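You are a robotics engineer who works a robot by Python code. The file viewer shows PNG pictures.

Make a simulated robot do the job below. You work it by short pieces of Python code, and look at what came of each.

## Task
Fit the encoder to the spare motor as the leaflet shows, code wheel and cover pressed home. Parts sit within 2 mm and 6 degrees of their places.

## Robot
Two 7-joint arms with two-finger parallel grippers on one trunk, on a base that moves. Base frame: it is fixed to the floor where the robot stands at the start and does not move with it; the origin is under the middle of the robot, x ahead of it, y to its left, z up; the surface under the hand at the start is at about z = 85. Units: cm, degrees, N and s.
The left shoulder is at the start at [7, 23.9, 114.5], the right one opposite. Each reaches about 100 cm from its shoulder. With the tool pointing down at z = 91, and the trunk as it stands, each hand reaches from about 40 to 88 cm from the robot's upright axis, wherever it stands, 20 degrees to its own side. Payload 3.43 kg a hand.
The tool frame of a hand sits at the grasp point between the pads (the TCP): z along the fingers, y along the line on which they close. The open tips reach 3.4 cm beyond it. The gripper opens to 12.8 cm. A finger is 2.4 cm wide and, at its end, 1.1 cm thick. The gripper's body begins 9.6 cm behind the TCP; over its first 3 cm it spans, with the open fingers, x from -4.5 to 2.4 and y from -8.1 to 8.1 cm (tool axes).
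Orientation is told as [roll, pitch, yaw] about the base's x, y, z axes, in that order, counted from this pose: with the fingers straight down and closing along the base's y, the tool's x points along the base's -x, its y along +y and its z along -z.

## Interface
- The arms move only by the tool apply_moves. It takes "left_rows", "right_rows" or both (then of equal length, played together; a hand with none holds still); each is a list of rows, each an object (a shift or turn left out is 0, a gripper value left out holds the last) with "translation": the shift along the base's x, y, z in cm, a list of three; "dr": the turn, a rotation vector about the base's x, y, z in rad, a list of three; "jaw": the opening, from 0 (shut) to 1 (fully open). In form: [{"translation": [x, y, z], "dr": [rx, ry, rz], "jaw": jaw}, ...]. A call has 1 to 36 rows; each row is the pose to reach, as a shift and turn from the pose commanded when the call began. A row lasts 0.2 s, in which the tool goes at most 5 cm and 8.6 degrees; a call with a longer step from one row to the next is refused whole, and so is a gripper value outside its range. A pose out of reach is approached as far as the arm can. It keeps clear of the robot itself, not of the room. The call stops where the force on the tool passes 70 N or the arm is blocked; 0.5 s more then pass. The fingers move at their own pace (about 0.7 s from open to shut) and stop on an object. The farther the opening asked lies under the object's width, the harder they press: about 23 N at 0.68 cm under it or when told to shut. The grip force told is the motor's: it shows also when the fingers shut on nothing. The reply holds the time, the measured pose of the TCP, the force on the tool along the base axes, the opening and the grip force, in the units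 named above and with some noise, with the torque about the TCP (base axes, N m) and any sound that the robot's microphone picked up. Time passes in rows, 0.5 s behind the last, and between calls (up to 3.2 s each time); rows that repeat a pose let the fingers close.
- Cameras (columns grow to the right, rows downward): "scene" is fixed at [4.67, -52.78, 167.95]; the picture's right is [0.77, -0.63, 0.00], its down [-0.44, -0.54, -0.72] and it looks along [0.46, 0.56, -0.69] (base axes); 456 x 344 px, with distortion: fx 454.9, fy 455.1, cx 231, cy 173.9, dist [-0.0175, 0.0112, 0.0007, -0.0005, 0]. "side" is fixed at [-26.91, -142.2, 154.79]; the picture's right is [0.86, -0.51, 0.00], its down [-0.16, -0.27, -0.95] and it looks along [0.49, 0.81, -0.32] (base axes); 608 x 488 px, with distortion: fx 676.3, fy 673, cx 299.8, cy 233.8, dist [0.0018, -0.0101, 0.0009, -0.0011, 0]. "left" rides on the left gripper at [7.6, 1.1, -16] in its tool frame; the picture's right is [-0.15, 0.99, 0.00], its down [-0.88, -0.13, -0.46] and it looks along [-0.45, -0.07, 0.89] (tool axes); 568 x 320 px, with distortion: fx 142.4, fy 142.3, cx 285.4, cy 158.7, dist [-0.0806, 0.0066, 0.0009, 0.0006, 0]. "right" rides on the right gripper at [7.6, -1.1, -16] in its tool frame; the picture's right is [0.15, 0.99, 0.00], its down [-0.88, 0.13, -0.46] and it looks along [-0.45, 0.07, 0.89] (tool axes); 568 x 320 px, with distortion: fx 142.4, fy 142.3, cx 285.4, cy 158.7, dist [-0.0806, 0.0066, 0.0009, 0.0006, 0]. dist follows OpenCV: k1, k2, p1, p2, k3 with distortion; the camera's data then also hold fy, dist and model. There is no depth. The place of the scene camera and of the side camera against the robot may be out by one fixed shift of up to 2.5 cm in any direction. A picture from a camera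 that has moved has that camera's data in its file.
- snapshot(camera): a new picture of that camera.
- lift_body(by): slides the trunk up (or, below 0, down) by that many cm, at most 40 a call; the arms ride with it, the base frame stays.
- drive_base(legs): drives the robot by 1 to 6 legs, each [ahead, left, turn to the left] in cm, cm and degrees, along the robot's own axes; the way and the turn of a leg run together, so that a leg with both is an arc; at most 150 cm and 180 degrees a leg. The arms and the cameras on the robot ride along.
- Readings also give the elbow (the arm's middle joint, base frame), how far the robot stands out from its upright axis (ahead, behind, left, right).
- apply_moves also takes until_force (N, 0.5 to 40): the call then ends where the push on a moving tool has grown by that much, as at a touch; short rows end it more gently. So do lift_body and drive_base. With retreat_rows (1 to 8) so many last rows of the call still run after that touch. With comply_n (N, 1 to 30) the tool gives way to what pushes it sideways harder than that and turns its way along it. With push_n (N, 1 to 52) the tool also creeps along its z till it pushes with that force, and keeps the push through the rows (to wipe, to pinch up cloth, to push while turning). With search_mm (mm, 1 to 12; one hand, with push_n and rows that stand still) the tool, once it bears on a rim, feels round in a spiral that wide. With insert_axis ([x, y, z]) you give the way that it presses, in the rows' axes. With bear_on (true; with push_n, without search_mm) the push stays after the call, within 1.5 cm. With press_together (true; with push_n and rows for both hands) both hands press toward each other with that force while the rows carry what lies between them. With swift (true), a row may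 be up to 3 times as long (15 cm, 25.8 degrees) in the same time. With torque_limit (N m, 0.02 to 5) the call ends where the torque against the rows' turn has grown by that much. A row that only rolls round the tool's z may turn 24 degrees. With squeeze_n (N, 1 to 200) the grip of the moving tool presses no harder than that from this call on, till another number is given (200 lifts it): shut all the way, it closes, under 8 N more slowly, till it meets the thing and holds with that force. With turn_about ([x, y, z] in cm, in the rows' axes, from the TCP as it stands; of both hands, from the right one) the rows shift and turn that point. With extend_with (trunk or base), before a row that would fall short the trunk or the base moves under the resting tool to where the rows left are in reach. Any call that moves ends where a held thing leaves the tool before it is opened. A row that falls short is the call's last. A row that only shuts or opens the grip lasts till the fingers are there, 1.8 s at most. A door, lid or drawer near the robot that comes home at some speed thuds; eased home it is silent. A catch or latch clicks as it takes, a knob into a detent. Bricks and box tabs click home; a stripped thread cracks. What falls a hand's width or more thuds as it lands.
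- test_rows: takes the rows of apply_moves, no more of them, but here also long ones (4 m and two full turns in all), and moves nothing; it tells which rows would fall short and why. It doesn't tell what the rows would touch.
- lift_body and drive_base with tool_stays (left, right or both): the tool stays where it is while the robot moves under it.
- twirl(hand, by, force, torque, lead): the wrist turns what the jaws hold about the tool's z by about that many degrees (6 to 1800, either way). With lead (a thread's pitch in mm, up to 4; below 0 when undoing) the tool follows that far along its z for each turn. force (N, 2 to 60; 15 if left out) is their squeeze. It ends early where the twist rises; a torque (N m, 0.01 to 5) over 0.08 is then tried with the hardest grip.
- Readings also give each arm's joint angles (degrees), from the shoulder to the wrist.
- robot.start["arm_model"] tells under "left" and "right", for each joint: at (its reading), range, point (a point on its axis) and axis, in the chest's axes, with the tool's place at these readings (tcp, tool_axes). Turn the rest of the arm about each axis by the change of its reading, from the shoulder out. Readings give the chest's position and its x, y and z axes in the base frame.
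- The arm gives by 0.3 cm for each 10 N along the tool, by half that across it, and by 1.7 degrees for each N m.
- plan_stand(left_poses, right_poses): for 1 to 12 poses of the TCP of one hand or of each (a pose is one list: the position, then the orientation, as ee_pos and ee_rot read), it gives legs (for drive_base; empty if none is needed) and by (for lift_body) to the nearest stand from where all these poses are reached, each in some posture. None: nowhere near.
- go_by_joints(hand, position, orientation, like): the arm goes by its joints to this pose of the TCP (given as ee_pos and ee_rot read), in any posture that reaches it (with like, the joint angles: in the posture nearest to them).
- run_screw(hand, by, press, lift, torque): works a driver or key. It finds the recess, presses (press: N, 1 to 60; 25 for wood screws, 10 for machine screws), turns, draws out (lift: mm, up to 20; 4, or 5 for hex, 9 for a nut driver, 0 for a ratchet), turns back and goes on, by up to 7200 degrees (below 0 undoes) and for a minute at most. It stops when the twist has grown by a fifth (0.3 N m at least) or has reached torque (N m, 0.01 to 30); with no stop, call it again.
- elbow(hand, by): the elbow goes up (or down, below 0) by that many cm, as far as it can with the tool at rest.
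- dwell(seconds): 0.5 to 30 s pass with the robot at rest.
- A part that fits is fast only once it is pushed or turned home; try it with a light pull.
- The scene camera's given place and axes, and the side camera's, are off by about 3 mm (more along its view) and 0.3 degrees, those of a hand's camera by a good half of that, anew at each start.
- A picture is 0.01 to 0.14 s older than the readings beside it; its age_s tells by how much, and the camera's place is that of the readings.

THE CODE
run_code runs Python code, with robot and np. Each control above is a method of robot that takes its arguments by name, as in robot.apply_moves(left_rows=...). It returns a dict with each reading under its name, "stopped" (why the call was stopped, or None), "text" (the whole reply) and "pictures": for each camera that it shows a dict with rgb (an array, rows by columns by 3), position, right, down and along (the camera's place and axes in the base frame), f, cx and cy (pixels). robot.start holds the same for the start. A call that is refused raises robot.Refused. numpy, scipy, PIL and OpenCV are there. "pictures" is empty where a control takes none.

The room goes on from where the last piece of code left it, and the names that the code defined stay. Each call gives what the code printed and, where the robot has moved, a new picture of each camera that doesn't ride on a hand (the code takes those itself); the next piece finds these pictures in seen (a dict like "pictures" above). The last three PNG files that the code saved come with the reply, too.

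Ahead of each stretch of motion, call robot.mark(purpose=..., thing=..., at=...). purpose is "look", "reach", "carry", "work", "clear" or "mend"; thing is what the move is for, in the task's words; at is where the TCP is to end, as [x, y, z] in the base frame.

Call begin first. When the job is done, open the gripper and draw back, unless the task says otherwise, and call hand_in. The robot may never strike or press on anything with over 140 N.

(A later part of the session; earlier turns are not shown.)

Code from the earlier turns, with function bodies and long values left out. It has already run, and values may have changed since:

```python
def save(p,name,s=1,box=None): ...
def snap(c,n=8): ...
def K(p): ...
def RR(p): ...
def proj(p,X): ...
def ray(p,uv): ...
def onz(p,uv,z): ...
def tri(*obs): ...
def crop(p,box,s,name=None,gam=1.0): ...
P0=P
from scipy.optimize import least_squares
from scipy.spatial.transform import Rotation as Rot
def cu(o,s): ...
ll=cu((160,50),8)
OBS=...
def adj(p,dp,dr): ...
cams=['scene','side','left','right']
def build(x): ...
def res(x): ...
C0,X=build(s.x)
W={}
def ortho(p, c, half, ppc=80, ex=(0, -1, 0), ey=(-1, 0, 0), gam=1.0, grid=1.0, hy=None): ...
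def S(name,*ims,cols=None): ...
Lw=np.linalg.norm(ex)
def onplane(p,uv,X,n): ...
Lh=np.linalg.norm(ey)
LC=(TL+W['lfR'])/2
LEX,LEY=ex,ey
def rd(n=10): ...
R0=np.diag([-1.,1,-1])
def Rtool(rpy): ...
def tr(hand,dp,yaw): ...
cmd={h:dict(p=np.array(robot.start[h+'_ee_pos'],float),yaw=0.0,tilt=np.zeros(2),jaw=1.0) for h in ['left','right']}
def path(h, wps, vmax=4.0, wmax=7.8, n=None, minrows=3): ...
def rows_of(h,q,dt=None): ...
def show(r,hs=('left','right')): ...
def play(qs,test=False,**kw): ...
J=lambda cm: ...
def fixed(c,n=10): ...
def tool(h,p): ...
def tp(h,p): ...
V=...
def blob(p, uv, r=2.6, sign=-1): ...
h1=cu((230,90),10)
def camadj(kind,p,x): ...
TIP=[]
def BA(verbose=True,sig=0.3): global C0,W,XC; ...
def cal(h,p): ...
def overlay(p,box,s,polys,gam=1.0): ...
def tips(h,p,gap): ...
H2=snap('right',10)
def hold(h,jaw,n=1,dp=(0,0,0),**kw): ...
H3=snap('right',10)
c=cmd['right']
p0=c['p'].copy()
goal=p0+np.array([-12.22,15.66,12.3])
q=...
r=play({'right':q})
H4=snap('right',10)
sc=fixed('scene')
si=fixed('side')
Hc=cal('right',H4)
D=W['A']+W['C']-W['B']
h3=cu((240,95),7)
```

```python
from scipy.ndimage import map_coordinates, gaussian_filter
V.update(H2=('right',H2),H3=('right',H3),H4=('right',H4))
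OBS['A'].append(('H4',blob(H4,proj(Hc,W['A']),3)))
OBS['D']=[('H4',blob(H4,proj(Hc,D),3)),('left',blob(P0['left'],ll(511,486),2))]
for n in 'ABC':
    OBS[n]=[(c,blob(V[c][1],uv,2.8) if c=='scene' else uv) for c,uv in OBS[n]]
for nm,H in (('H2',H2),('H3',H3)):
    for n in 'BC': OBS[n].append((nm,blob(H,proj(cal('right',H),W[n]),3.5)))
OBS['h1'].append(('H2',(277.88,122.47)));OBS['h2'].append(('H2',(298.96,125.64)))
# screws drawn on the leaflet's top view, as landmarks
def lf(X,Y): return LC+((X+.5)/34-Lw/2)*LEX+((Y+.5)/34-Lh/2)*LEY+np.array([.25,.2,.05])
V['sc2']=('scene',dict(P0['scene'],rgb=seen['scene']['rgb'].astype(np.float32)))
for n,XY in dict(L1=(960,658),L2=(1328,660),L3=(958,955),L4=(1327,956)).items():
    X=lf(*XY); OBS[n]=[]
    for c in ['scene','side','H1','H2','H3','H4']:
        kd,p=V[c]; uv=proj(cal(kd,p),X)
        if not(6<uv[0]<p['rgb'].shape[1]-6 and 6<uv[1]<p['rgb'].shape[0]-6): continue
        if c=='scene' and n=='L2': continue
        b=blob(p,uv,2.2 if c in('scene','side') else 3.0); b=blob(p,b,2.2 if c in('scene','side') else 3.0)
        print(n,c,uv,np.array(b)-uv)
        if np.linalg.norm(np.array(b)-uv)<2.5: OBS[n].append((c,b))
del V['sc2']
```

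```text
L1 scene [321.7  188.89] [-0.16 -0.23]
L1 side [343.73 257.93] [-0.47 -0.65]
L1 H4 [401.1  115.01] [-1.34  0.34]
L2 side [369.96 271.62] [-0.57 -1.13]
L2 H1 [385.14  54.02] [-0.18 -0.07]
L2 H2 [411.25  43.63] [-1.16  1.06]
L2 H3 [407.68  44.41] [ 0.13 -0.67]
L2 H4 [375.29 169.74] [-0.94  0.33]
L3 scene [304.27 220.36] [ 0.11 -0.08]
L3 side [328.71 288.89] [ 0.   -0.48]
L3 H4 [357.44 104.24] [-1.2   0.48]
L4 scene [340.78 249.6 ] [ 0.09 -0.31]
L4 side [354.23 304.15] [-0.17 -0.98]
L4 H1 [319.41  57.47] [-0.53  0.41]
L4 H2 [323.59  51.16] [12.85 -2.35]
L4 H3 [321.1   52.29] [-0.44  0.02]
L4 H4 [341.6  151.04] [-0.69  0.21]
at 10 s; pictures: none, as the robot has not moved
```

```python
OBS['L2']=[o for o in OBS['L2'] if o[0]!='H2']
VP={}
def vadj(kd,p,x,e):
    q=camadj(kd,p,x)
    if kd in('scene','side'): return q
    t,Rt=tool(kd,p); Rm=Rot.from_rotvec(e[3:]).as_matrix()
    return adj(q,e[:3]+t+Rm@(q['position']-t)-q['position'],e[3:])
def rz(a): return Rot.from_euler('z',a,degrees=True).as_matrix()
CV={}
def BA(verbose=True,sig=0.25):
    global XC,MOT
    names=list(OBS); hv=[k for k in V if V[k][0] in('left','right')]
    X0=np.array([W[n] if n in W else tri(*[(cal(*V[c]),uv) for c,uv in OBS[n]])[0] for n in names])
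    nh=6*len(hv)
    def unpack(x):
        E=dict(zip(hv,x[27:27+nh].reshape(-1,6)))
        return {k:vadj(kd,p,x,E.get(k)) for k,(kd,p) in V.items()},E,dict(zip(names,x[27+nh:-6].reshape(-1,3))),x[-6:]
    byview={k:[(n,uv) for n in names for c,uv in OBS[n] if c==k] for k in V}
    def res(x):
        C,E,X,m=unpack(x); r=[x[:3]/1.5]
        for i in range(4): r+= [x[3+6*i:6+6*i]/(0.3 if i<2 else 0.12), x[6+6*i:9+6*i]/np.radians(0.3 if i<2 else 0.2)]
        for e in E.values(): r+=[e[:3]/0.07,e[3:]/np.radians(0.12)]
        for k,l in byview.items():
            if l: r.append(((proj(C[k],np.array([X[n] for n,uv in l]))-np.array([uv for n,uv in l]))/sig).ravel())
        for c,Xt,uv in TIP:
            t,Rt=tool(V[c][0],V[c][1]); r.append((proj(camadj(*V[c],x),t+Rt@Xt)-uv)/0.5)
        R=rz(m[2]); o=np.array([m[0],m[1],0])
        for n,sx,sy in (('A',-1,1),('B',-1,-1),('C',1,-1),('D',1,1)): r.append((X[n]-o-R@[sx*m[3],sy*m[4],m[5]])/0.01)
        r+=[(X['shb'][:2]-m[:2])/0.02,(X['sht'][:2]-m[:2])/0.02]
        return np.concatenate(r)
    s=least_squares(res,np.r_[XC,np.zeros(nh),X0.ravel(),47.75,-16.2,.9,4.2,5.2,85.9],loss='soft_l1',max_nfev=25); XC=s.x[:27]
    C,E,X,MOT=unpack(s.x); CV.update(C); W.update(X); VP.update(E)
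    for c in cams: C0[c]=C[c]
    print('shift',XC[:3],'motor',MOT)
    for i,c in enumerate(cams): print(c,XC[3+6*i:6+6*i],np.degrees(XC[6+6*i:9+6*i]))
    for k,e in E.items(): print(k,e[:3],np.degrees(e[3:]),'tcp',tool(*V[k])[0]+e[:3])
    if verbose:
        for n in names: print(n,X[n],' '.join(c+str(np.round(proj(C[c],X[n])-uv,1)) for c,uv in OBS[n]))
BA()
zp=(W['h1'][2]+W['h2'][2])/2
hb=[(277.58,122.47),(298.89,125.63)]
print('pick',[onz(CV['H3'],b,zp) for b in hb])
hc=[RR(CV['H3'])@(onz(CV['H3'],b,zp)-CV['H3']['position']) for b in hb]
print('now',[CV['H4']['position']+RR(CV['H4']).T@x for x in hc])
```

```text
shift [ 1.13  0.3  -0.34] motor [ 47.69 -16.16   0.95   4.21   5.23  85.86]
scene [-0.02  0.1   0.05] [-0.05  0.13  0.03]
side [ 0.05 -0.08 -0.07] [-0.03 -0.11 -0.02]
left [ 0.02  0.09 -0.03] [-0.15  0.18  0.04]
right [0.01 0.02 0.08] [ 0.03  0.24 -0.05]
left [0.02 0.   0.02] [ 0.04 -0.03  0.01] tcp [ 55.19  11.01 122.26]
right [-0.01  0.02 -0.03] [-0.02  0.05  0.06] tcp [ 45.68 -25.47 121.64]
H1 [-0.05 -0.03 -0.03] [-0.02 -0.    0.03] tcp [ 59.49 -33.19  92.83]
H2 [ 0.09  0.08 -0.01] [ 0.01 -0.01 -0.04] tcp [ 59.92 -33.11  89.48]
H3 [-0.06 -0.07  0.01] [-0.01  0.01  0.06] tcp [ 59.98 -33.1   89.44]
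H4 [ 0.02 -0.    0.05] [ 0.01 -0.05 -0.06] tcp [ 47.8  -17.49 101.78]
A [ 43.39 -11.    85.86] scene[-0. -0.] side[ 0.1 -0.1] right[-0.1 -0.1] left[ 0.1 -0.1] H4[-0.  -0.1]
B [ 43.56 -21.46  85.86] scene[-0.  0.] side[ 0. -0.] right[ 0.2 -0.1] left[0.  0.2] H1[ 0. -0.] H2[-0.1  0.1] H3[ 0. -0.]
C [ 51.99 -21.32  85.86] scene[ 0.1 -0.1] side[-0.1 -0. ] right[ 0.1 -0.1] left[0.1 0. ] H1[-0.  0.] H2[ 0.2 -0.2] H3[-0.1  0.1]
pin1 [ 46.26 -14.27  95.46] scene[-0.  -0.1] side[-0.1  0.1] right[-0.1  0.1] left[-0.1 -0. ]
pin2 [ 49.05 -14.23  95.56] scene[ 0.1 -0.4] side[-0.2  0.1] right[-0.2 -0.3] left[0.  0.1]
shb [ 47.69 -16.16  95.27] scene[-0.1 -0.1] side[0.2 0. ] left[ 0.1 -0.2]
sht [ 47.69 -16.16  97.72] scene[-0.1  0.2] side[ 0.1 -0. ] left[-0.2  0.2]
hole [ 59.91 -31.82  86.65] scene[-0.1 -0. ] side[0.3 0. ] right[0.2 0.1] left[-0.1 -0.1] H1[-0.1  0. ]
h1 [ 58.5  -29.95  86.54] scene[-0.   0.1] side[ 0. -0.] right[-0.   0.3] H1[-0.1 -0. ] H2[ 0.  -0.1]
h2 [ 61.33 -29.91  86.54] scene[0.1 0. ] side[ 0.1 -0. ] H1[ 0.  -0.1] H2[-0.1  0. ]
c_nl [ 57.08 -28.9   86.52] scene[-0.   0.1] side[-0.3 -0.1] H1[0.2 0.1]
c_fl [ 62.74 -28.76  86.52] scene[ 0. -0.] side[ 0.6 -0. ] H1[-0.2 -0.1]
c_fr [ 62.8  -37.16  86.63] scene[0.1 0.1] side[ 0.2 -0.3] H1[-0.1 -0.3]
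hub [39.65  1.6  86.97] scene[0.1 0.1] side[0.  0.1] right[0.5 0.2] left[-0.  -0.1]
lfR [ 61.22 -24.46  84.97] scene[-0.1  0. ] side[-0.2 -0.1] right[0.1 0.2] left[0.4 0. ] H1[-0.   0.3]
lfL [60.29 17.77 85.1 ] scene[-0.3 -0. ] side[ 0.  -0.1] right[-0.7 -0.4] left[0.  0.3]
label [47.04 24.63 87.61] scene[0.1 0. ] side[-0.1 -0. ] left[ 0. -0.]
conn [ 67.74 -29.53  88.57] scene[-0.  -0.3] side[-0.2  0.3] right[ 0.1 -0.1] H1[0.  0.2]
c_nr [ 57.26 -37.33  86.43] side[-0.2  0. ] H1[0.1 0.1]
D [ 51.81 -10.86  85.86] H4[ 0.1 -0.1] left[-0.2 -0. ]
L1 [ 66.13 -10.45  94.58] scene[0.  0.1] side[ 0.  -0.1] H4[ 0. -0.]
L2 [ 66.32 -21.24  94.59] side[0.1 0.1] H1[-0. -0.] H3[ 0. -0.] H4[0.  0.1]
L3 [ 61.81 -10.51  86.98] scene[0.  0.1] side[-0.1 -0. ] H4[0.1 0. ]
L4 [ 62.01 -21.32  87.02] scene[ 0. -0.] side[0.  0.1] H1[ 0.  -0.1] H3[0. 0.] H4[-0.1  0.2]
pick [array([ 58.52, -29.93,  86.54]), array([ 61.38, -29.87,  86.54])]
now [array([ 46.36, -14.32,  98.87]), array([ 49.23, -14.27,  98.88])]
at 10 s; pictures: none, as the robot has not moved
```

```python
def seq(h,dps,jaw=None,dyaw=None):
    c=cmd[h]; dyaw=dyaw if dyaw is not None else [0]*len(dps)
    return np.array([np.r_[c['p']+np.array(d,float),c['yaw']+y,c['jaw'] if jaw is None else jaw] for d,y in zip(dps,dyaw)])
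zs=[-0.3,-0.8,-1.3,-1.8,-2.15,-2.4,-2.55,-2.7,-2.85,-3.0,-3.1,-3.2,-3.3,-3.4]
dps=[[-0.12*min(1,(i+1)/2),0.04*min(1,(i+1)/2),z] for i,z in enumerate(zs)]
pre=cmd['right']['p'].copy()
r=play({'right':seq('right',dps)},until_force=6)
H5=snap('right',10); print(tp('right',H5))
sc=fixed('scene');si=fixed('side')
S('a.png',crop(H5,(240,85,340,185),9))
S('b.png',crop(sc,(245,210,325,290),8),crop(si,(255,245,335,325),8))
```

```text
stopped: stopped in row 9 (right hand): the force on the tool changed by as much as was asked; the commanded pose now lies on the row's line, as far along as the tool got clock 12.6
right pos [47.62, -17.34, 99.43] rot [-0.1, 0.4, -89.1] cmd [ 47.62 -17.34  99.43] -89.1 F [0.6, -0.3, -0.7] T [-0.01, -0.03, -0.03] gap 5.5 grip 23.4 j [114.4, 41.3, -105.4, 125.5, -74.4, 80.3, -10.4]
  > right joints allow a turn about the tool's z of: [200.0, -160.0]
  > stopped in row 9 (right hand): the force on the tool changed by as much as was asked; the commanded pose now lies on the row's line, as far along as the tool got
(array([ 47.56, -17.28,  99.32]), array([ -0.34,   0.39, -89.09]))
at 13 s; pictures: scene, side, a.png, b.png
```

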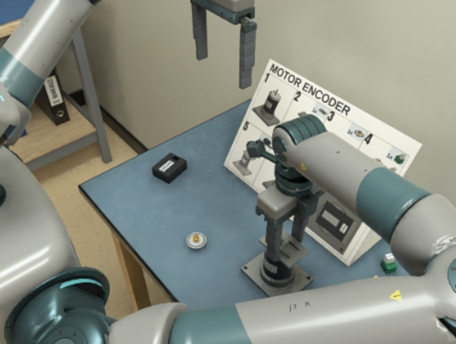

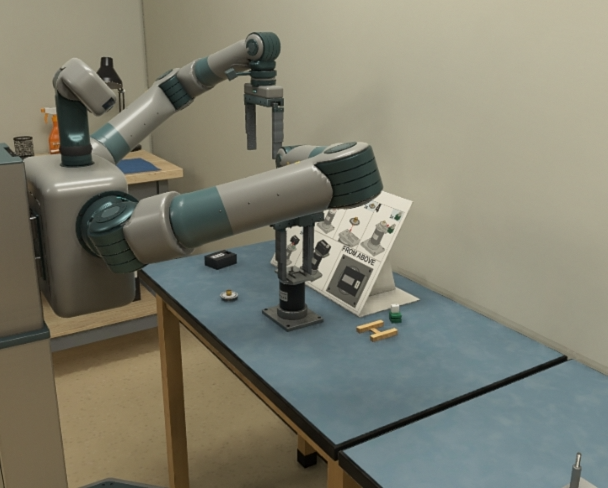

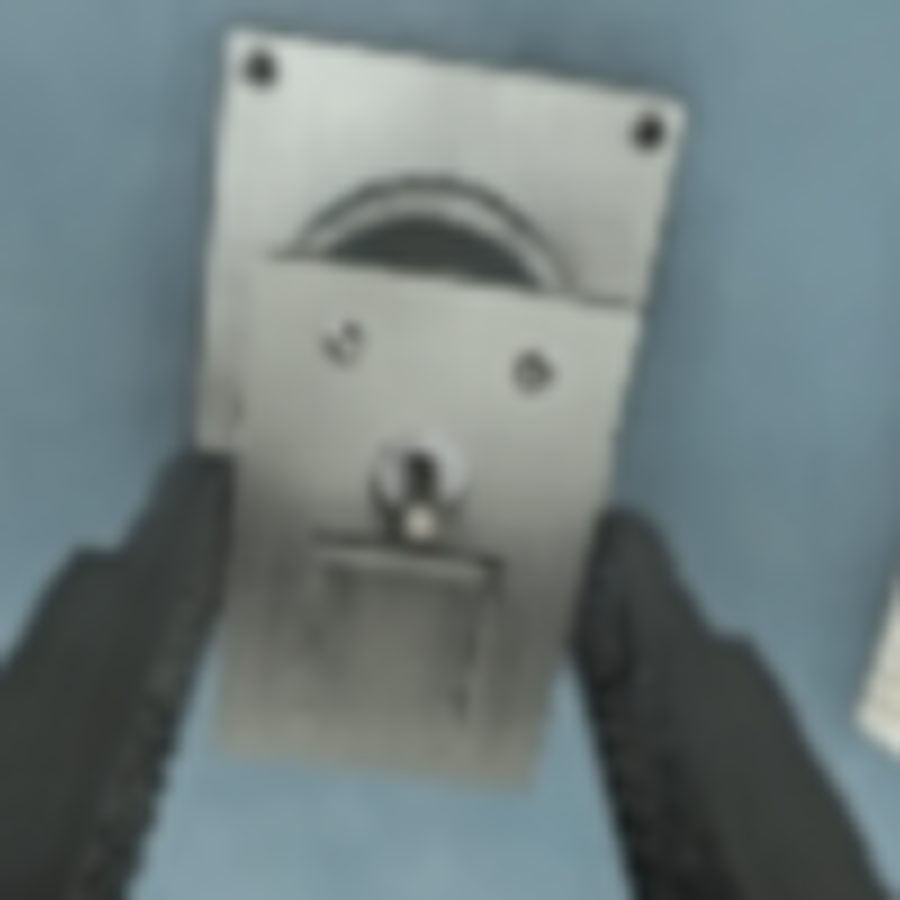

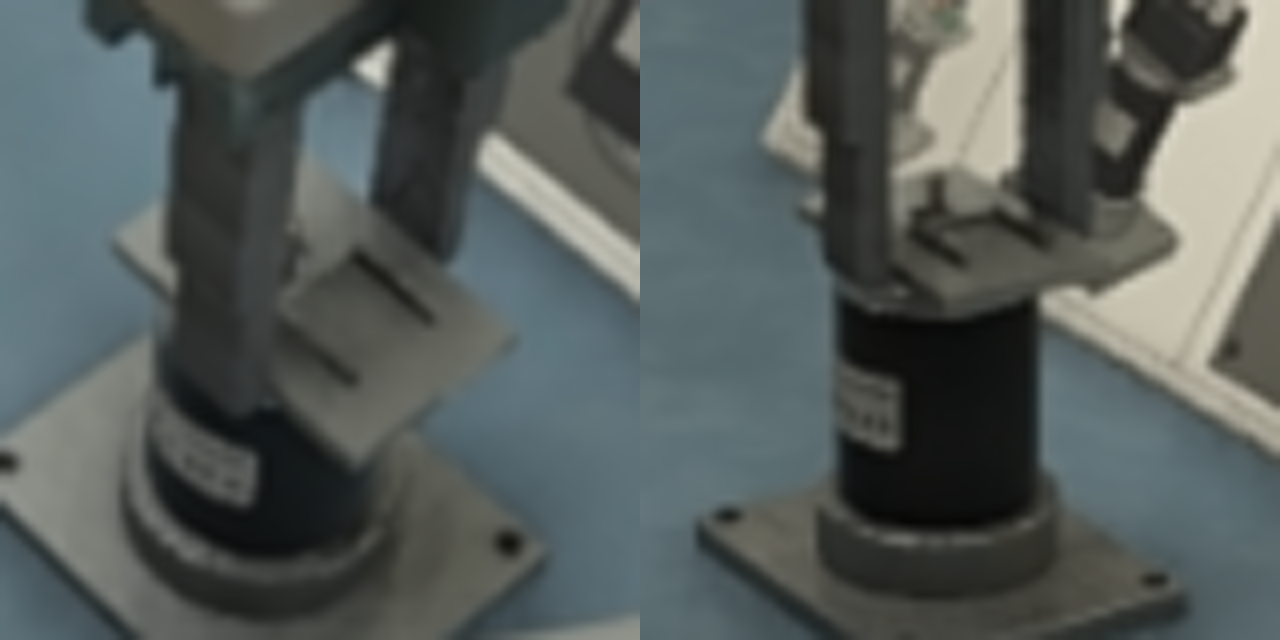

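```python
def addview(nm,h,H,pts,r=3.0,tol=2.5):
    V[nm]=(h,H)
    for n in pts:
        uv=proj(cal(h,H),W[n])
        if not(6<uv[0]<562 and 6<uv[1]<314): continue
        b=blob(H,uv,r); b=blob(H,b,r)
        ok=np.linalg.norm(np.array(b)-uv)<tol; print(n,uv,np.array(b)-uv,ok)
        if ok: OBS[n].append((nm,b))
addview('H5','right',H5,['A','D','L1','L2','L3','L4'])
h5=cu((240,85),9)
b=blob(H5,h5(420,521),2.0,1); print(b,h5(420,521)); OBS['sht'].append(('H5',b))
BA(False)
print(W['sht'],proj(CV['H5'],W['sht'])-b)
now=[CV['H5']['position']+RR(CV['H5']).T@x for x in hc]; print('holes now',now,'pins',W['pin1'],W['pin2'])
def circ(c,r,n=40): a=np.linspace(0,2*np.pi,n+1); return np.array(c)+np.stack([r*np.cos(a),r*np.sin(a),0*a],1)
polys=[(circ([*W[n][:2],95.85],.2),(255,0,0)) for n in('pin1','pin2')]+[(circ(W['sht'],.25),(255,0,0))]
S('a.png',overlay(CV['H5'],(268,112,310,150),28,polys))
S('b.png',ortho(CV['H5'],[47.69,-16.16,96.5],3.5,100,grid=.5),ortho(CV['H3'],[59.93,-31.82,86.62],3.5,100,grid=.5))
```

```text
A [268.63  92.24] [-0.27 -0.04] True
D [311.88  99.22] [-0.24  0.06] True
L1 [411.52 120.45] [0.53 0.06] True
L2 [382.34 178.71] [0.36 0.32] True
L3 [362.78 107.98] [-0.   -0.03] True
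L4 [345.44 157.3 ] [-0.16 -0.02] True
(np.float64(286.27621398570886), np.float64(142.5506893564042)) (286.22222222222223, 142.44444444444446)
shift [ 1.12  0.23 -0.29] motor [ 47.67 -16.17   0.96   4.22   5.23  85.85]
scene [-0.01  0.12  0.04] [-0.05  0.14  0.05]
side [ 0.05 -0.11 -0.05] [-0.02 -0.08 -0.01]
left [ 0.02  0.09 -0.04] [-0.13  0.19  0.03]
right [0.04 0.01 0.1 ] [ 0.03  0.2  -0.09]
left [0.02 0.   0.02] [ 0.04 -0.03  0.01] tcp [ 55.19  11.01 122.27]
right [-0.01  0.02 -0.03] [-0.01  0.05  0.06] tcp [ 45.67 -25.47 121.65]
H1 [-0.06 -0.03 -0.02] [-0.02  0.    0.04] tcp [ 59.48 -33.19  92.85]
H2 [ 0.08  0.08 -0.  ] [ 0.01 -0.   -0.04] tcp [ 59.91 -33.12  89.48]
H3 [-0.07 -0.07  0.03] [-0.01  0.01  0.08] tcp [ 59.97 -33.1   89.46]
H4 [ 0.01 -0.    0.07] [ 0.01 -0.04 -0.05] tcp [ 47.79 -17.49 101.8 ]
H5 [ 0.03  0.01 -0.08] [-0.02  0.01 -0.03] tcp [ 47.58 -17.28  99.24]
[ 47.67 -16.17  97.73] [ 0.08 -0.1 ]
holes now [array([ 46.15, -14.1 ,  96.33]), array([ 49.01, -14.04,  96.34])] pins [ 46.24 -14.27  95.46] [ 49.04 -14.23  95.56]
at 13 s; pictures: a.png, b.png
```

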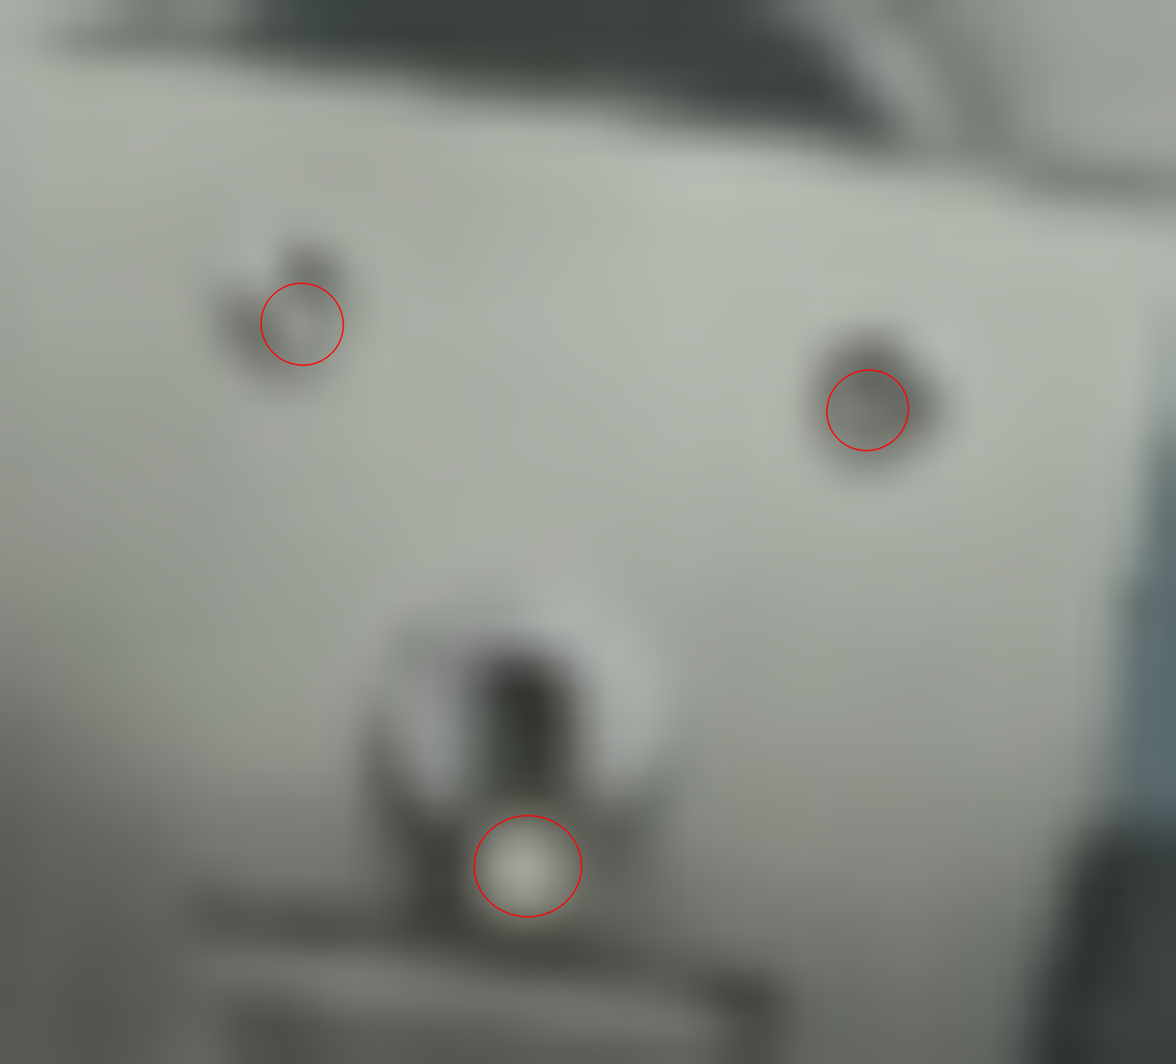

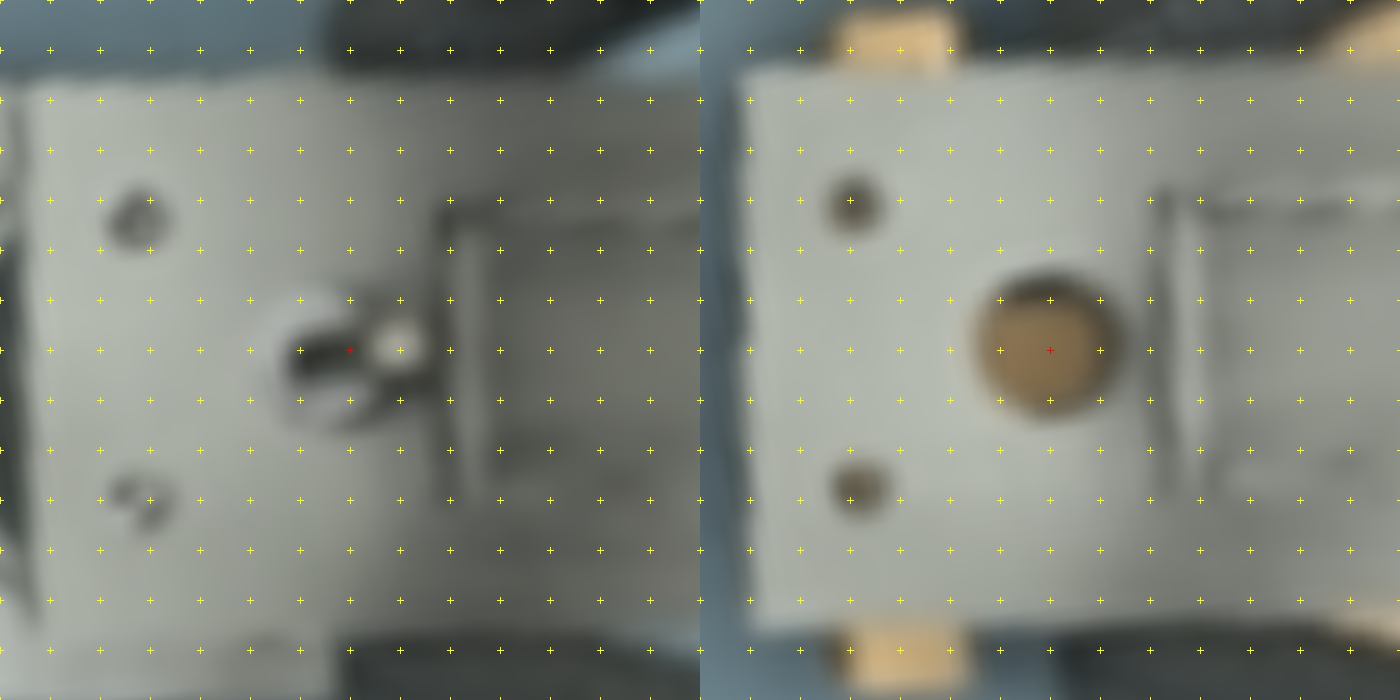

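```python
r=play({'right':seq('right',[[0.03,-0.09,0.04],[0.06,-0.18,0.04]])})
def quickpose(h,H,pts,r=3.0,bright={},verbose=True):
    # refine one hand picture's pose on known landmarks
    ob=[]
    for n in list(pts)+list(bright):
        uv=proj(cal(h,H),W[n])
        if not(6<uv[0]<562 and 6<uv[1]<314): continue
        sg,rr_=(1,bright[n]) if n in bright else (-1,r)
        b=blob(H,uv,rr_,sg); b=blob(H,b,rr_,sg)
        if np.linalg.norm(np.array(b)-uv)<2.8: ob.append((n,np.array(b)))
    X=np.array([W[n] for n,b in ob]);U=np.array([b for n,b in ob])
    s=least_squares(lambda e:np.r_[e[:3]/.08,e[3:]/np.radians(.12),((proj(vadj(h,H,XC,e),X)-U)/.2).ravel()],np.zeros(6),loss='soft_l1')
    q=vadj(h,H,XC,s.x); q['tcp']=tool(h,H)[0]+s.x[:3]; q['Rt']=Rot.from_rotvec(s.x[3:]).as_matrix()@tool(h,H)[1]; q['ob']=ob
    if verbose: print('tcp',q['tcp'],'rpy',Rot.from_matrix(q['Rt']@R0.T).as_euler('xyz',degrees=True),{n:np.round(proj(q,W[n])-b,1).tolist() for n,b in ob})
    return q
H6=quickpose('right',snap('right',10),['A','D','L1','L2','L3','L4'],bright={'sht':2.0})
now=[H6['position']+RR(H6).T@x for x in hc]; print('holes now',now,'pins',W['pin1'],W['pin2'])
S('a.png',overlay(H6,(268,112,310,150),28,polys))
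```

```text
stopped: None clock 13.4
right pos [47.74, -17.48, 99.31] rot [0.1, -0.1, -89.1] cmd [ 47.68 -17.52  99.47] -89.1 F [0.4, 0.0, -0.8] T [0.0, -0.02, -0.03] gap 5.5 grip 22.9 j [114.5, 41.3, -105.5, 125.7, -74.7, 80.5, -10.2]
  > right joints allow a turn about the tool's z of: [200.0, -160.0]
tcp [ 47.63 -17.42  99.22] rpy [ -0.04   0.05 -89.14] {'A': [-0.0, 0.0], 'D': [0.1, 0.0], 'L1': [-0.1, -0.0], 'L2': [-0.2, 0.0], 'L3': [0.0, -0.0], 'L4': [0.2, 0.0], 'sht': [0.1, -0.1]}
holes now [array([ 46.2 , -14.25,  96.29]), array([ 49.07, -14.2 ,  96.3 ])] pins [ 46.24 -14.27  95.46] [ 49.04 -14.23  95.56]
at 13 s; pictures: scene, side, a.png
```

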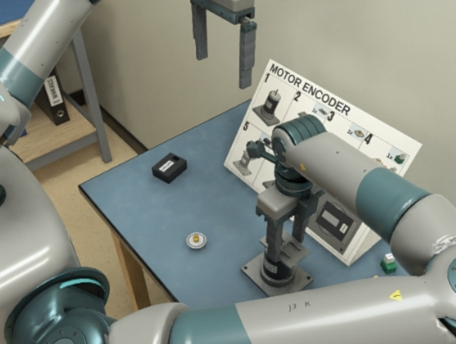

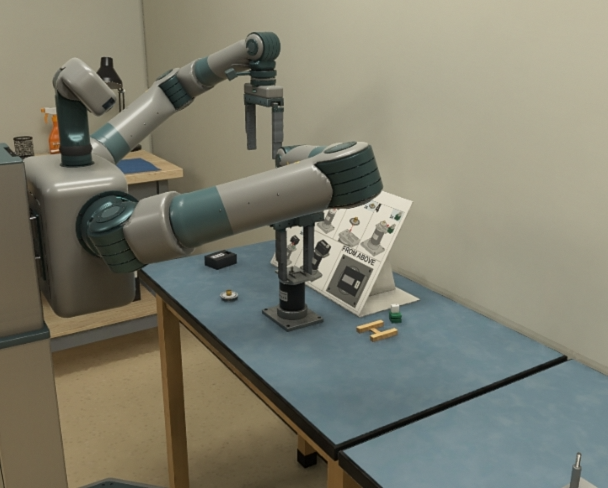

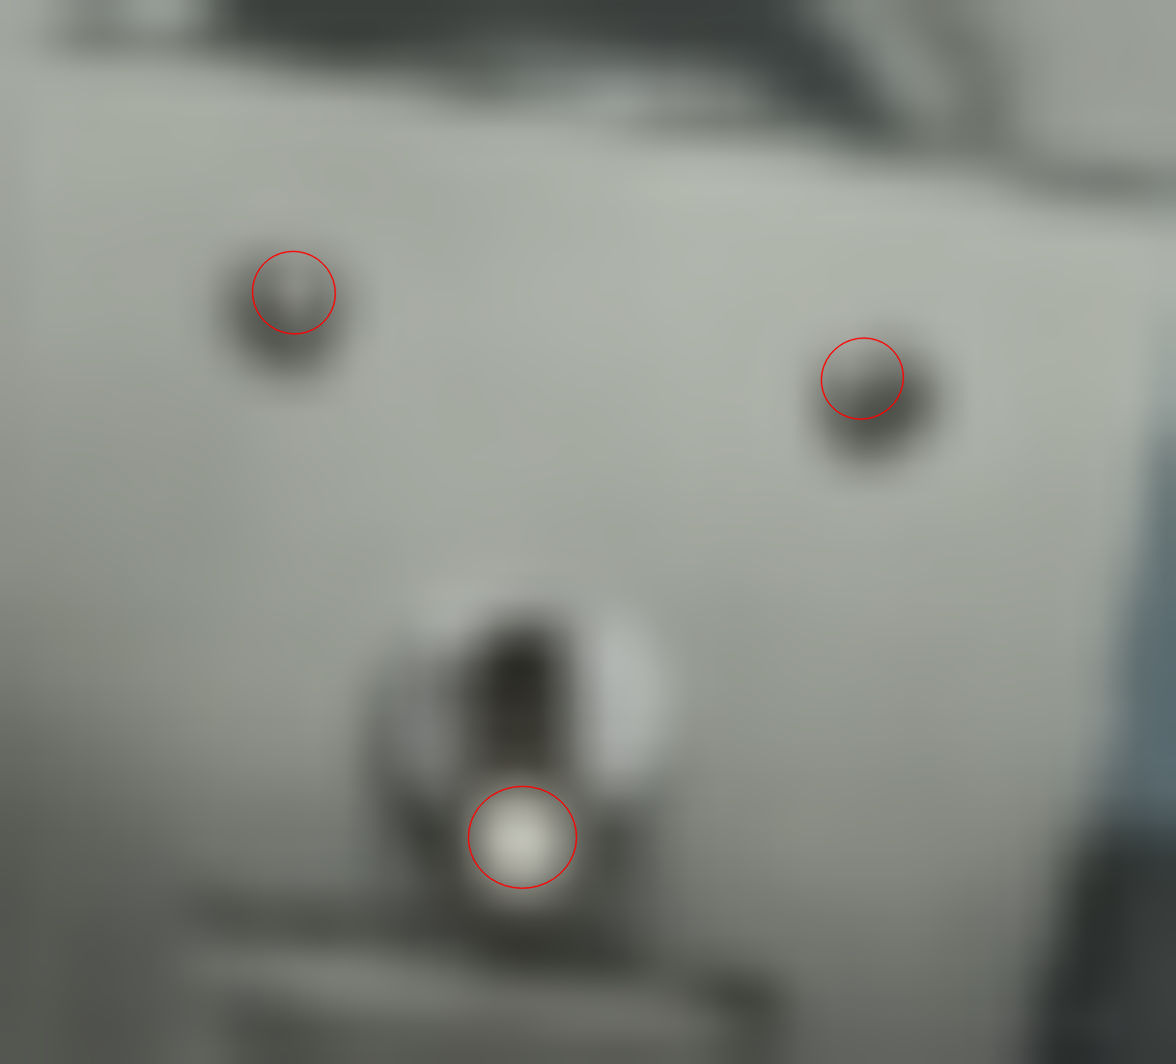

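```python
robot.mark(purpose='work',thing='encoder base plate',at=[47.63,-17.45,98.65])
zs=[-0.1,-0.22,-0.34,-0.46,-0.58,-0.7,-0.82,-0.94,-1.06]
r=play({'right':seq('right',[[0.0,-0.04,z] for z in zs])},until_force=10)
H7=quickpose('right',snap('right',10),['A','D','L1','L2','L3','L4'],bright={'sht':2.0})
now=[H7['position']+RR(H7).T@x for x in hc]; print('holes now',now)
S('a.png',overlay(H7,(255,105,325,180),14,polys))
sc=fixed('scene');si=fixed('side')
S('b.png',crop(sc,(245,210,325,290),8),crop(si,(255,245,335,325),8))
```

```text
stopped: stopped in row 9 (right hand): the force on the tool changed by as much as was asked; the commanded pose now lies on the row's line, as far along as the tool got clock 15.9
right pos [47.61, -17.63, 98.87] rot [0.1, 0.1, -89.2] cmd [ 47.61 -17.63  98.87] -89.1 F [0.7, 1.2, 0.0] T [0.04, -0.02, 0.01] gap 5.5 grip 23.2 j [113.9, 41.5, -105.5, 125.9, -75.4, 80.3, -10.1]
  > right joints allow a turn about the tool's z of: [200.0, -160.0]
  > stopped in row 9 (right hand): the force on the tool changed by as much as was asked; the commanded pose now lies on the row's line, as far along as the tool got
tcp [ 47.61 -17.48  98.76] rpy [ -0.05   0.19 -89.19] {'A': [-0.1, 0.0], 'D': [0.0, -0.0], 'L1': [-0.0, 0.0], 'L2': [-0.2, -0.0], 'L3': [0.0, 0.0], 'L4': [0.2, -0.0], 'sht': [0.1, -0.1]}
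holes now [array([ 46.19, -14.3 ,  95.84]), array([ 49.06, -14.25,  95.85])]
at 16 s; pictures: scene, side, a.png, b.png
```

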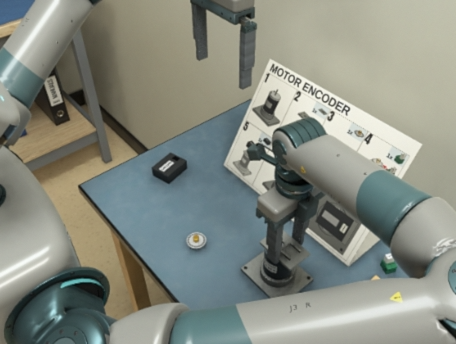

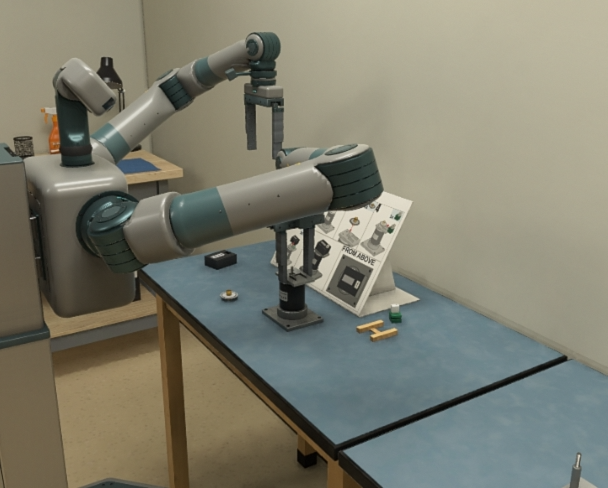

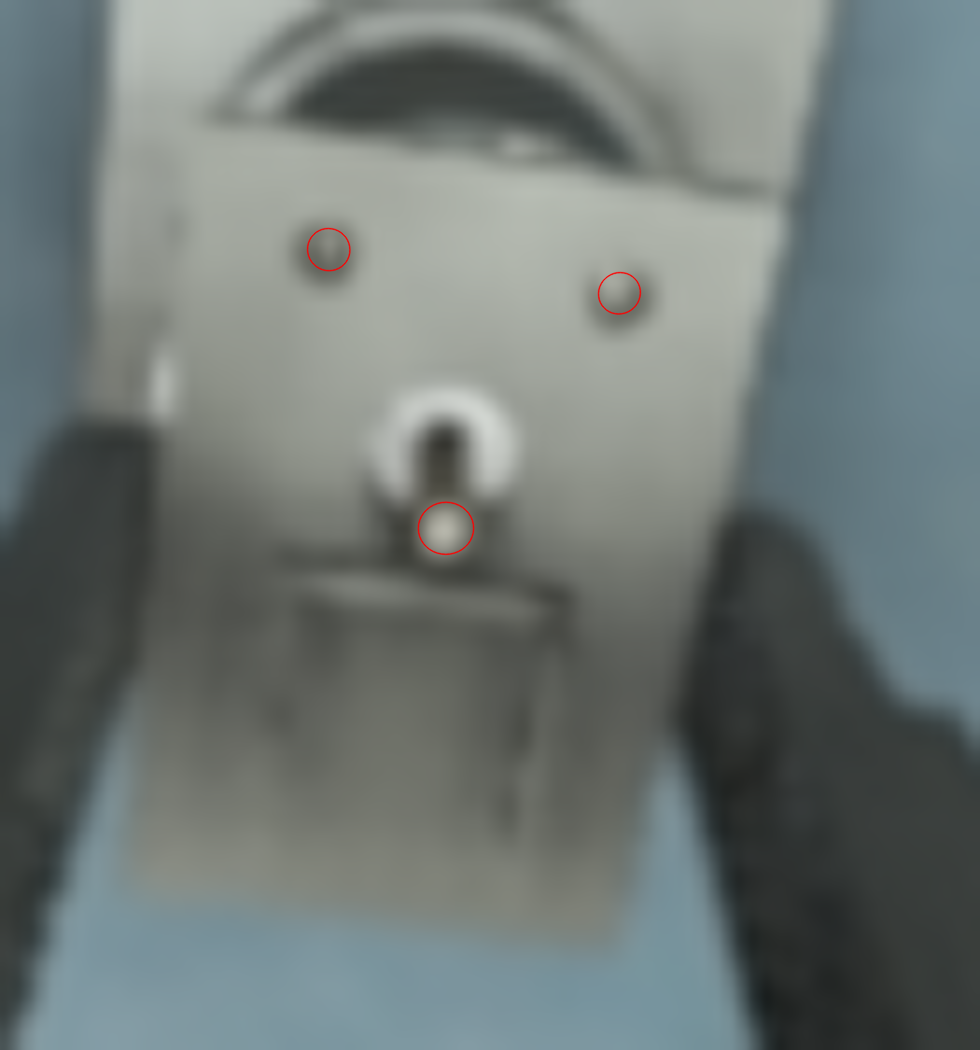

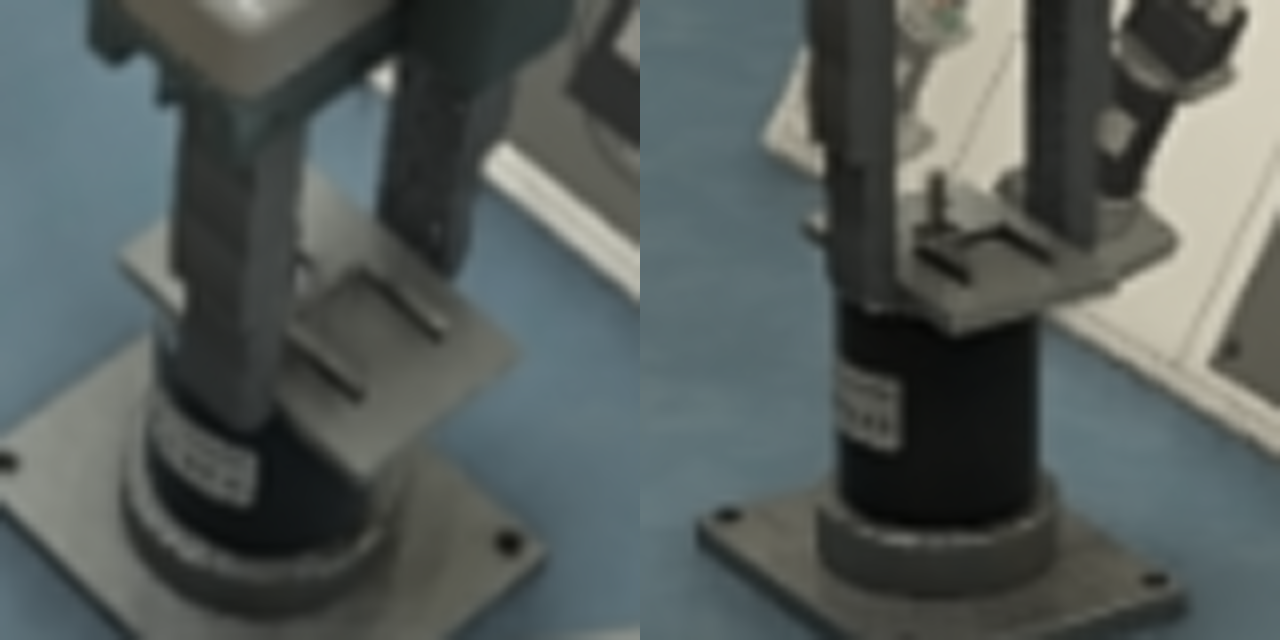

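```python
S('a.png',ortho(CV['H2'],[67.7,-29.55,88.6],3,110,grid=.5),ortho(CV['H2'],[67.7,-29.55,86.75],3,110,grid=.5))
sv={h:dict(cmd[h]) for h in cmd}
p0=cmd['right']['p'].copy()
qr=path('right',[(p0+[1,-1.5,5.5],-112,J(7.0)),([56,-29,107],-200,J(5.5)),([64.5,-31,103],-275,J(4.4)),([67.55,-29.9,94.0],-295,J(3.8))],wmax=8.2)
N=len(qr); print(N)
ql=path('left',[([43,4.5,107],0,J(5.5)),([39.62,1.5,92.6],0,J(3.4))],n=N-10)
ql=np.vstack([np.repeat(np.r_[cmd['left']['p'],0,1][None],10,0),ql])
print(np.c_[qr,ql])
play({'right':qr,'left':ql},test=True)
```

```text
29
[[  47.67  -17.72   99.33  -90.68    0.05   55.1    11.01  122.22    0.      1.  ]
 [  47.85  -18.    100.76  -95.43    0.2    55.1    11.01  122.22    0.      1.  ]
 [  48.18  -18.5   102.97 -103.33    0.43   55.1    11.01  122.22    0.      1.  ]
 [  48.57  -19.07  104.31 -111.24    0.55   55.1    11.01  122.22    0.      1.  ]
 [  49.02  -19.77  104.8  -119.15    0.55   55.1    11.01  122.22    0.      1.  ]
 [  49.54  -20.62  105.22 -127.05    0.54   55.1    11.01  122.22    0.      1.  ]
 [  50.11  -21.59  105.6  -134.96    0.53   55.1    11.01  122.22    0.      1.  ]
 [  50.72  -22.65  105.93 -142.87    0.52   55.1    11.01  122.22    0.      1.  ]
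 [  51.38  -23.74  106.21 -150.78    0.51   55.1    11.01  122.22    0.      1.  ]
 [  52.07  -24.83  106.45 -158.68    0.5    55.1    11.01  122.22    0.      1.  ]
 [  52.79  -25.89  106.64 -166.59    0.48   54.78   10.85  121.97    0.      0.98]
 [  53.54  -26.86  106.79 -174.5     0.47   53.81   10.39  121.19    0.      0.94]
 [  54.29  -27.72  106.9  -182.4     0.46   52.25    9.63  119.84    0.      0.87]
 [  55.06  -28.42  106.97 -190.31    0.44   50.75    8.88  118.41    0.      0.8 ]
 [  55.83  -28.92  107.   -198.22    0.43   49.31    8.16  116.91    0.      0.73]
 [  56.6   -29.26  106.98 -206.12    0.42   47.94    7.45  115.33    0.      0.66]
 [  57.39  -29.58  106.87 -214.03    0.41   46.66    6.77  113.68    0.      0.6 ]
 [  58.21  -29.88  106.68 -221.94    0.41   45.48    6.11  111.94    0.      0.55]
 [  59.06  -30.16  106.41 -229.85    0.4    44.42    5.47  110.12    0.      0.5 ]
 [  59.93  -30.4   106.04 -237.75    0.39   43.5     4.86  108.22    0.      0.45]
 [  60.84  -30.62  105.58 -245.66    0.38   42.72    4.29  106.24    0.      0.42]
 [  61.77  -30.79  105.02 -253.57    0.37   42.01    3.75  104.22    0.      0.38]
 [  62.75  -30.91  104.37 -261.47    0.36   41.38    3.26  102.17    0.      0.35]
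 [  63.76  -30.98  103.6  -269.38    0.35   40.82    2.8   100.09    0.      0.32]
 [  64.81  -30.98  102.6  -277.29    0.34   40.34    2.39   97.98    0.      0.3 ]
 [  65.97  -30.63   99.52 -285.07    0.32   39.97    2.01   95.84    0.      0.28]
 [  66.84  -30.23   96.45 -290.61    0.31   39.74    1.71   94.05    0.      0.27]
 [  67.37  -29.98   94.61 -293.87    0.3    39.65    1.55   92.96    0.      0.27]
 [  67.55  -29.9    94.   -295.      0.3    39.62    1.5    92.6     0.      0.27]]
every row is in reach
at 16 s; pictures: scene, side, a.png
```

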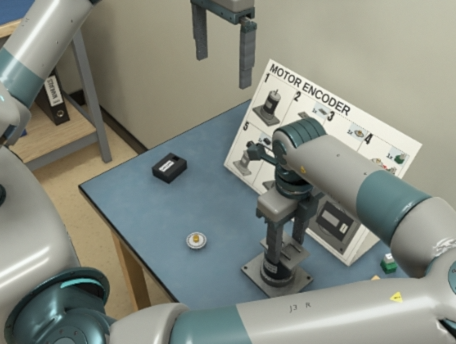

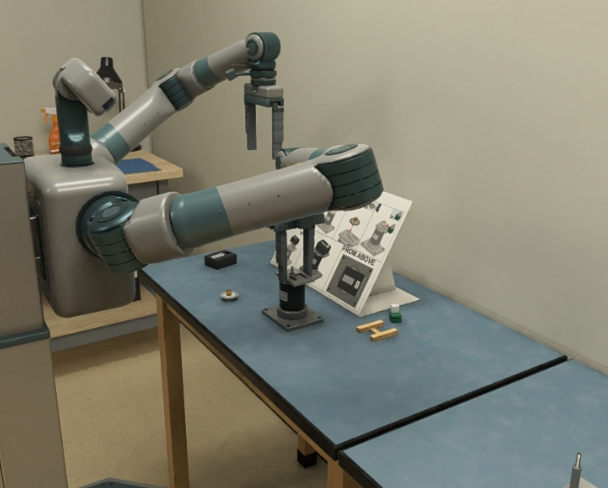

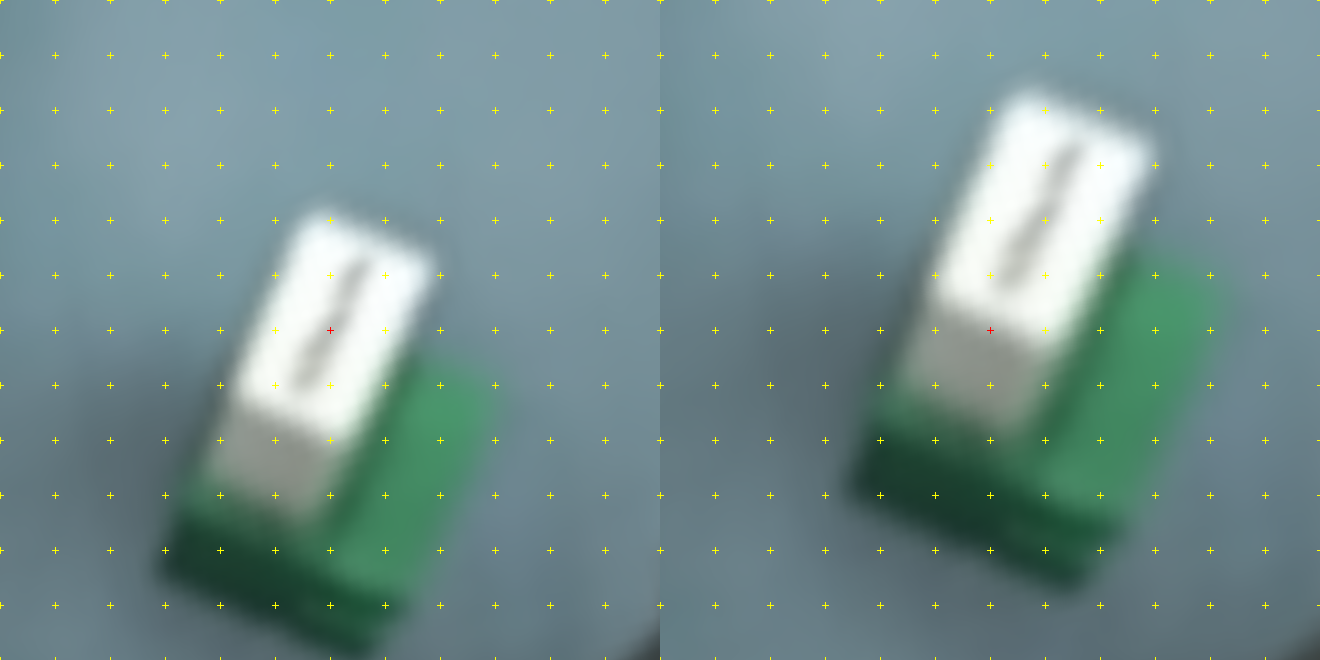

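```python
p0=cmd['right']['p'].copy()
robot.mark(purpose='clear',thing='encoder base plate',at=list(map(float,p0+[0,0,3.5])))
r=play({'right':seq('right',[[0,0,0],[0,0,0.4],[0,0,1.8],[0,0,3.5]],jaw=J(7.0))})
qr=path('right',[([56,-29,107],-195,J(5.5)),([64.5,-31,103],-275,J(4.4)),([67.55,-29.9,94.0],-294.5,J(3.8))],wmax=8.2)
N=len(qr)
ql=path('left',[([43,4.5,107],0,J(5.5)),([39.62,1.5,92.6],0,J(3.4))],n=N-9)
ql=np.vstack([np.repeat(np.r_[cmd['left']['p'],0,1][None],9,0),ql])
robot.mark(purpose='reach',thing='code wheel',at=[39.62,1.5,89.4])
r=play({'right':qr,'left':ql})
HL1=snap('left',10);HS1=snap('right',10);print(tp('left',HL1),tp('right',HS1))
sc=fixed('scene');si=fixed('side')
S('a.png',crop(HL1,(245,100,325,175),9),crop(HS1,(245,100,325,175),9))
S('b.png',crop(sc,(245,210,325,290),8),crop(si,(255,245,335,325),8))
save(HL1,'c.png',2.5)
```

```text
stopped: None clock 17.6
right pos [47.49, -17.5, 102.59] rot [0.0, 0.1, -89.2] cmd [ 47.61 -17.63 102.37] -89.1 F [-0.1, -0.2, 0.7] T [0.0, 0.0, -0.03] gap 7.03 grip 0.1 j [116.6, 41.6, -102.9, 124.4, -71.0, 83.2, -11.4]
  > right joints allow a turn about the tool's z of: [200.0, -160.0]
stopped: None clock 24.6
right pos [67.49, -30.07, 94.01] rot [-0.1, -0.1, 65.4] cmd [ 67.55 -29.9   94.  ] -294.5 F [-0.4, -0.1, -0.1] T [0.0, 0.0, 0.0] gap 3.79 grip 0.0 j [115.2, 37.4, -127.4, 86.9, -68.1, 70.7, 153.8]
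left pos [39.48, 1.66, 92.67] rot [0.2, 0.3, 0.2] cmd [39.62  1.5  92.6 ] 0.0 F [-0.3, 0.3, 0.0] T [-0.01, 0.02, -0.05] gap 3.45 grip 0.0 j [104.7, 16.9, -101.5, 129.7, 96.7, -75.6, 110.7]
  > left joints allow a turn about the tool's z of: [280.0, -60.0]
  > right joints allow a turn about the tool's z of: [20.0, -330.0]
(array([39.59,  1.58, 92.55]), array([0.26, 0.48, 0.14])) (array([ 67.59, -29.91,  94.  ]), array([-0.1 , -0.03, 65.51]))
at 25 s; pictures: scene, side, a.png, b.png, c.png
```

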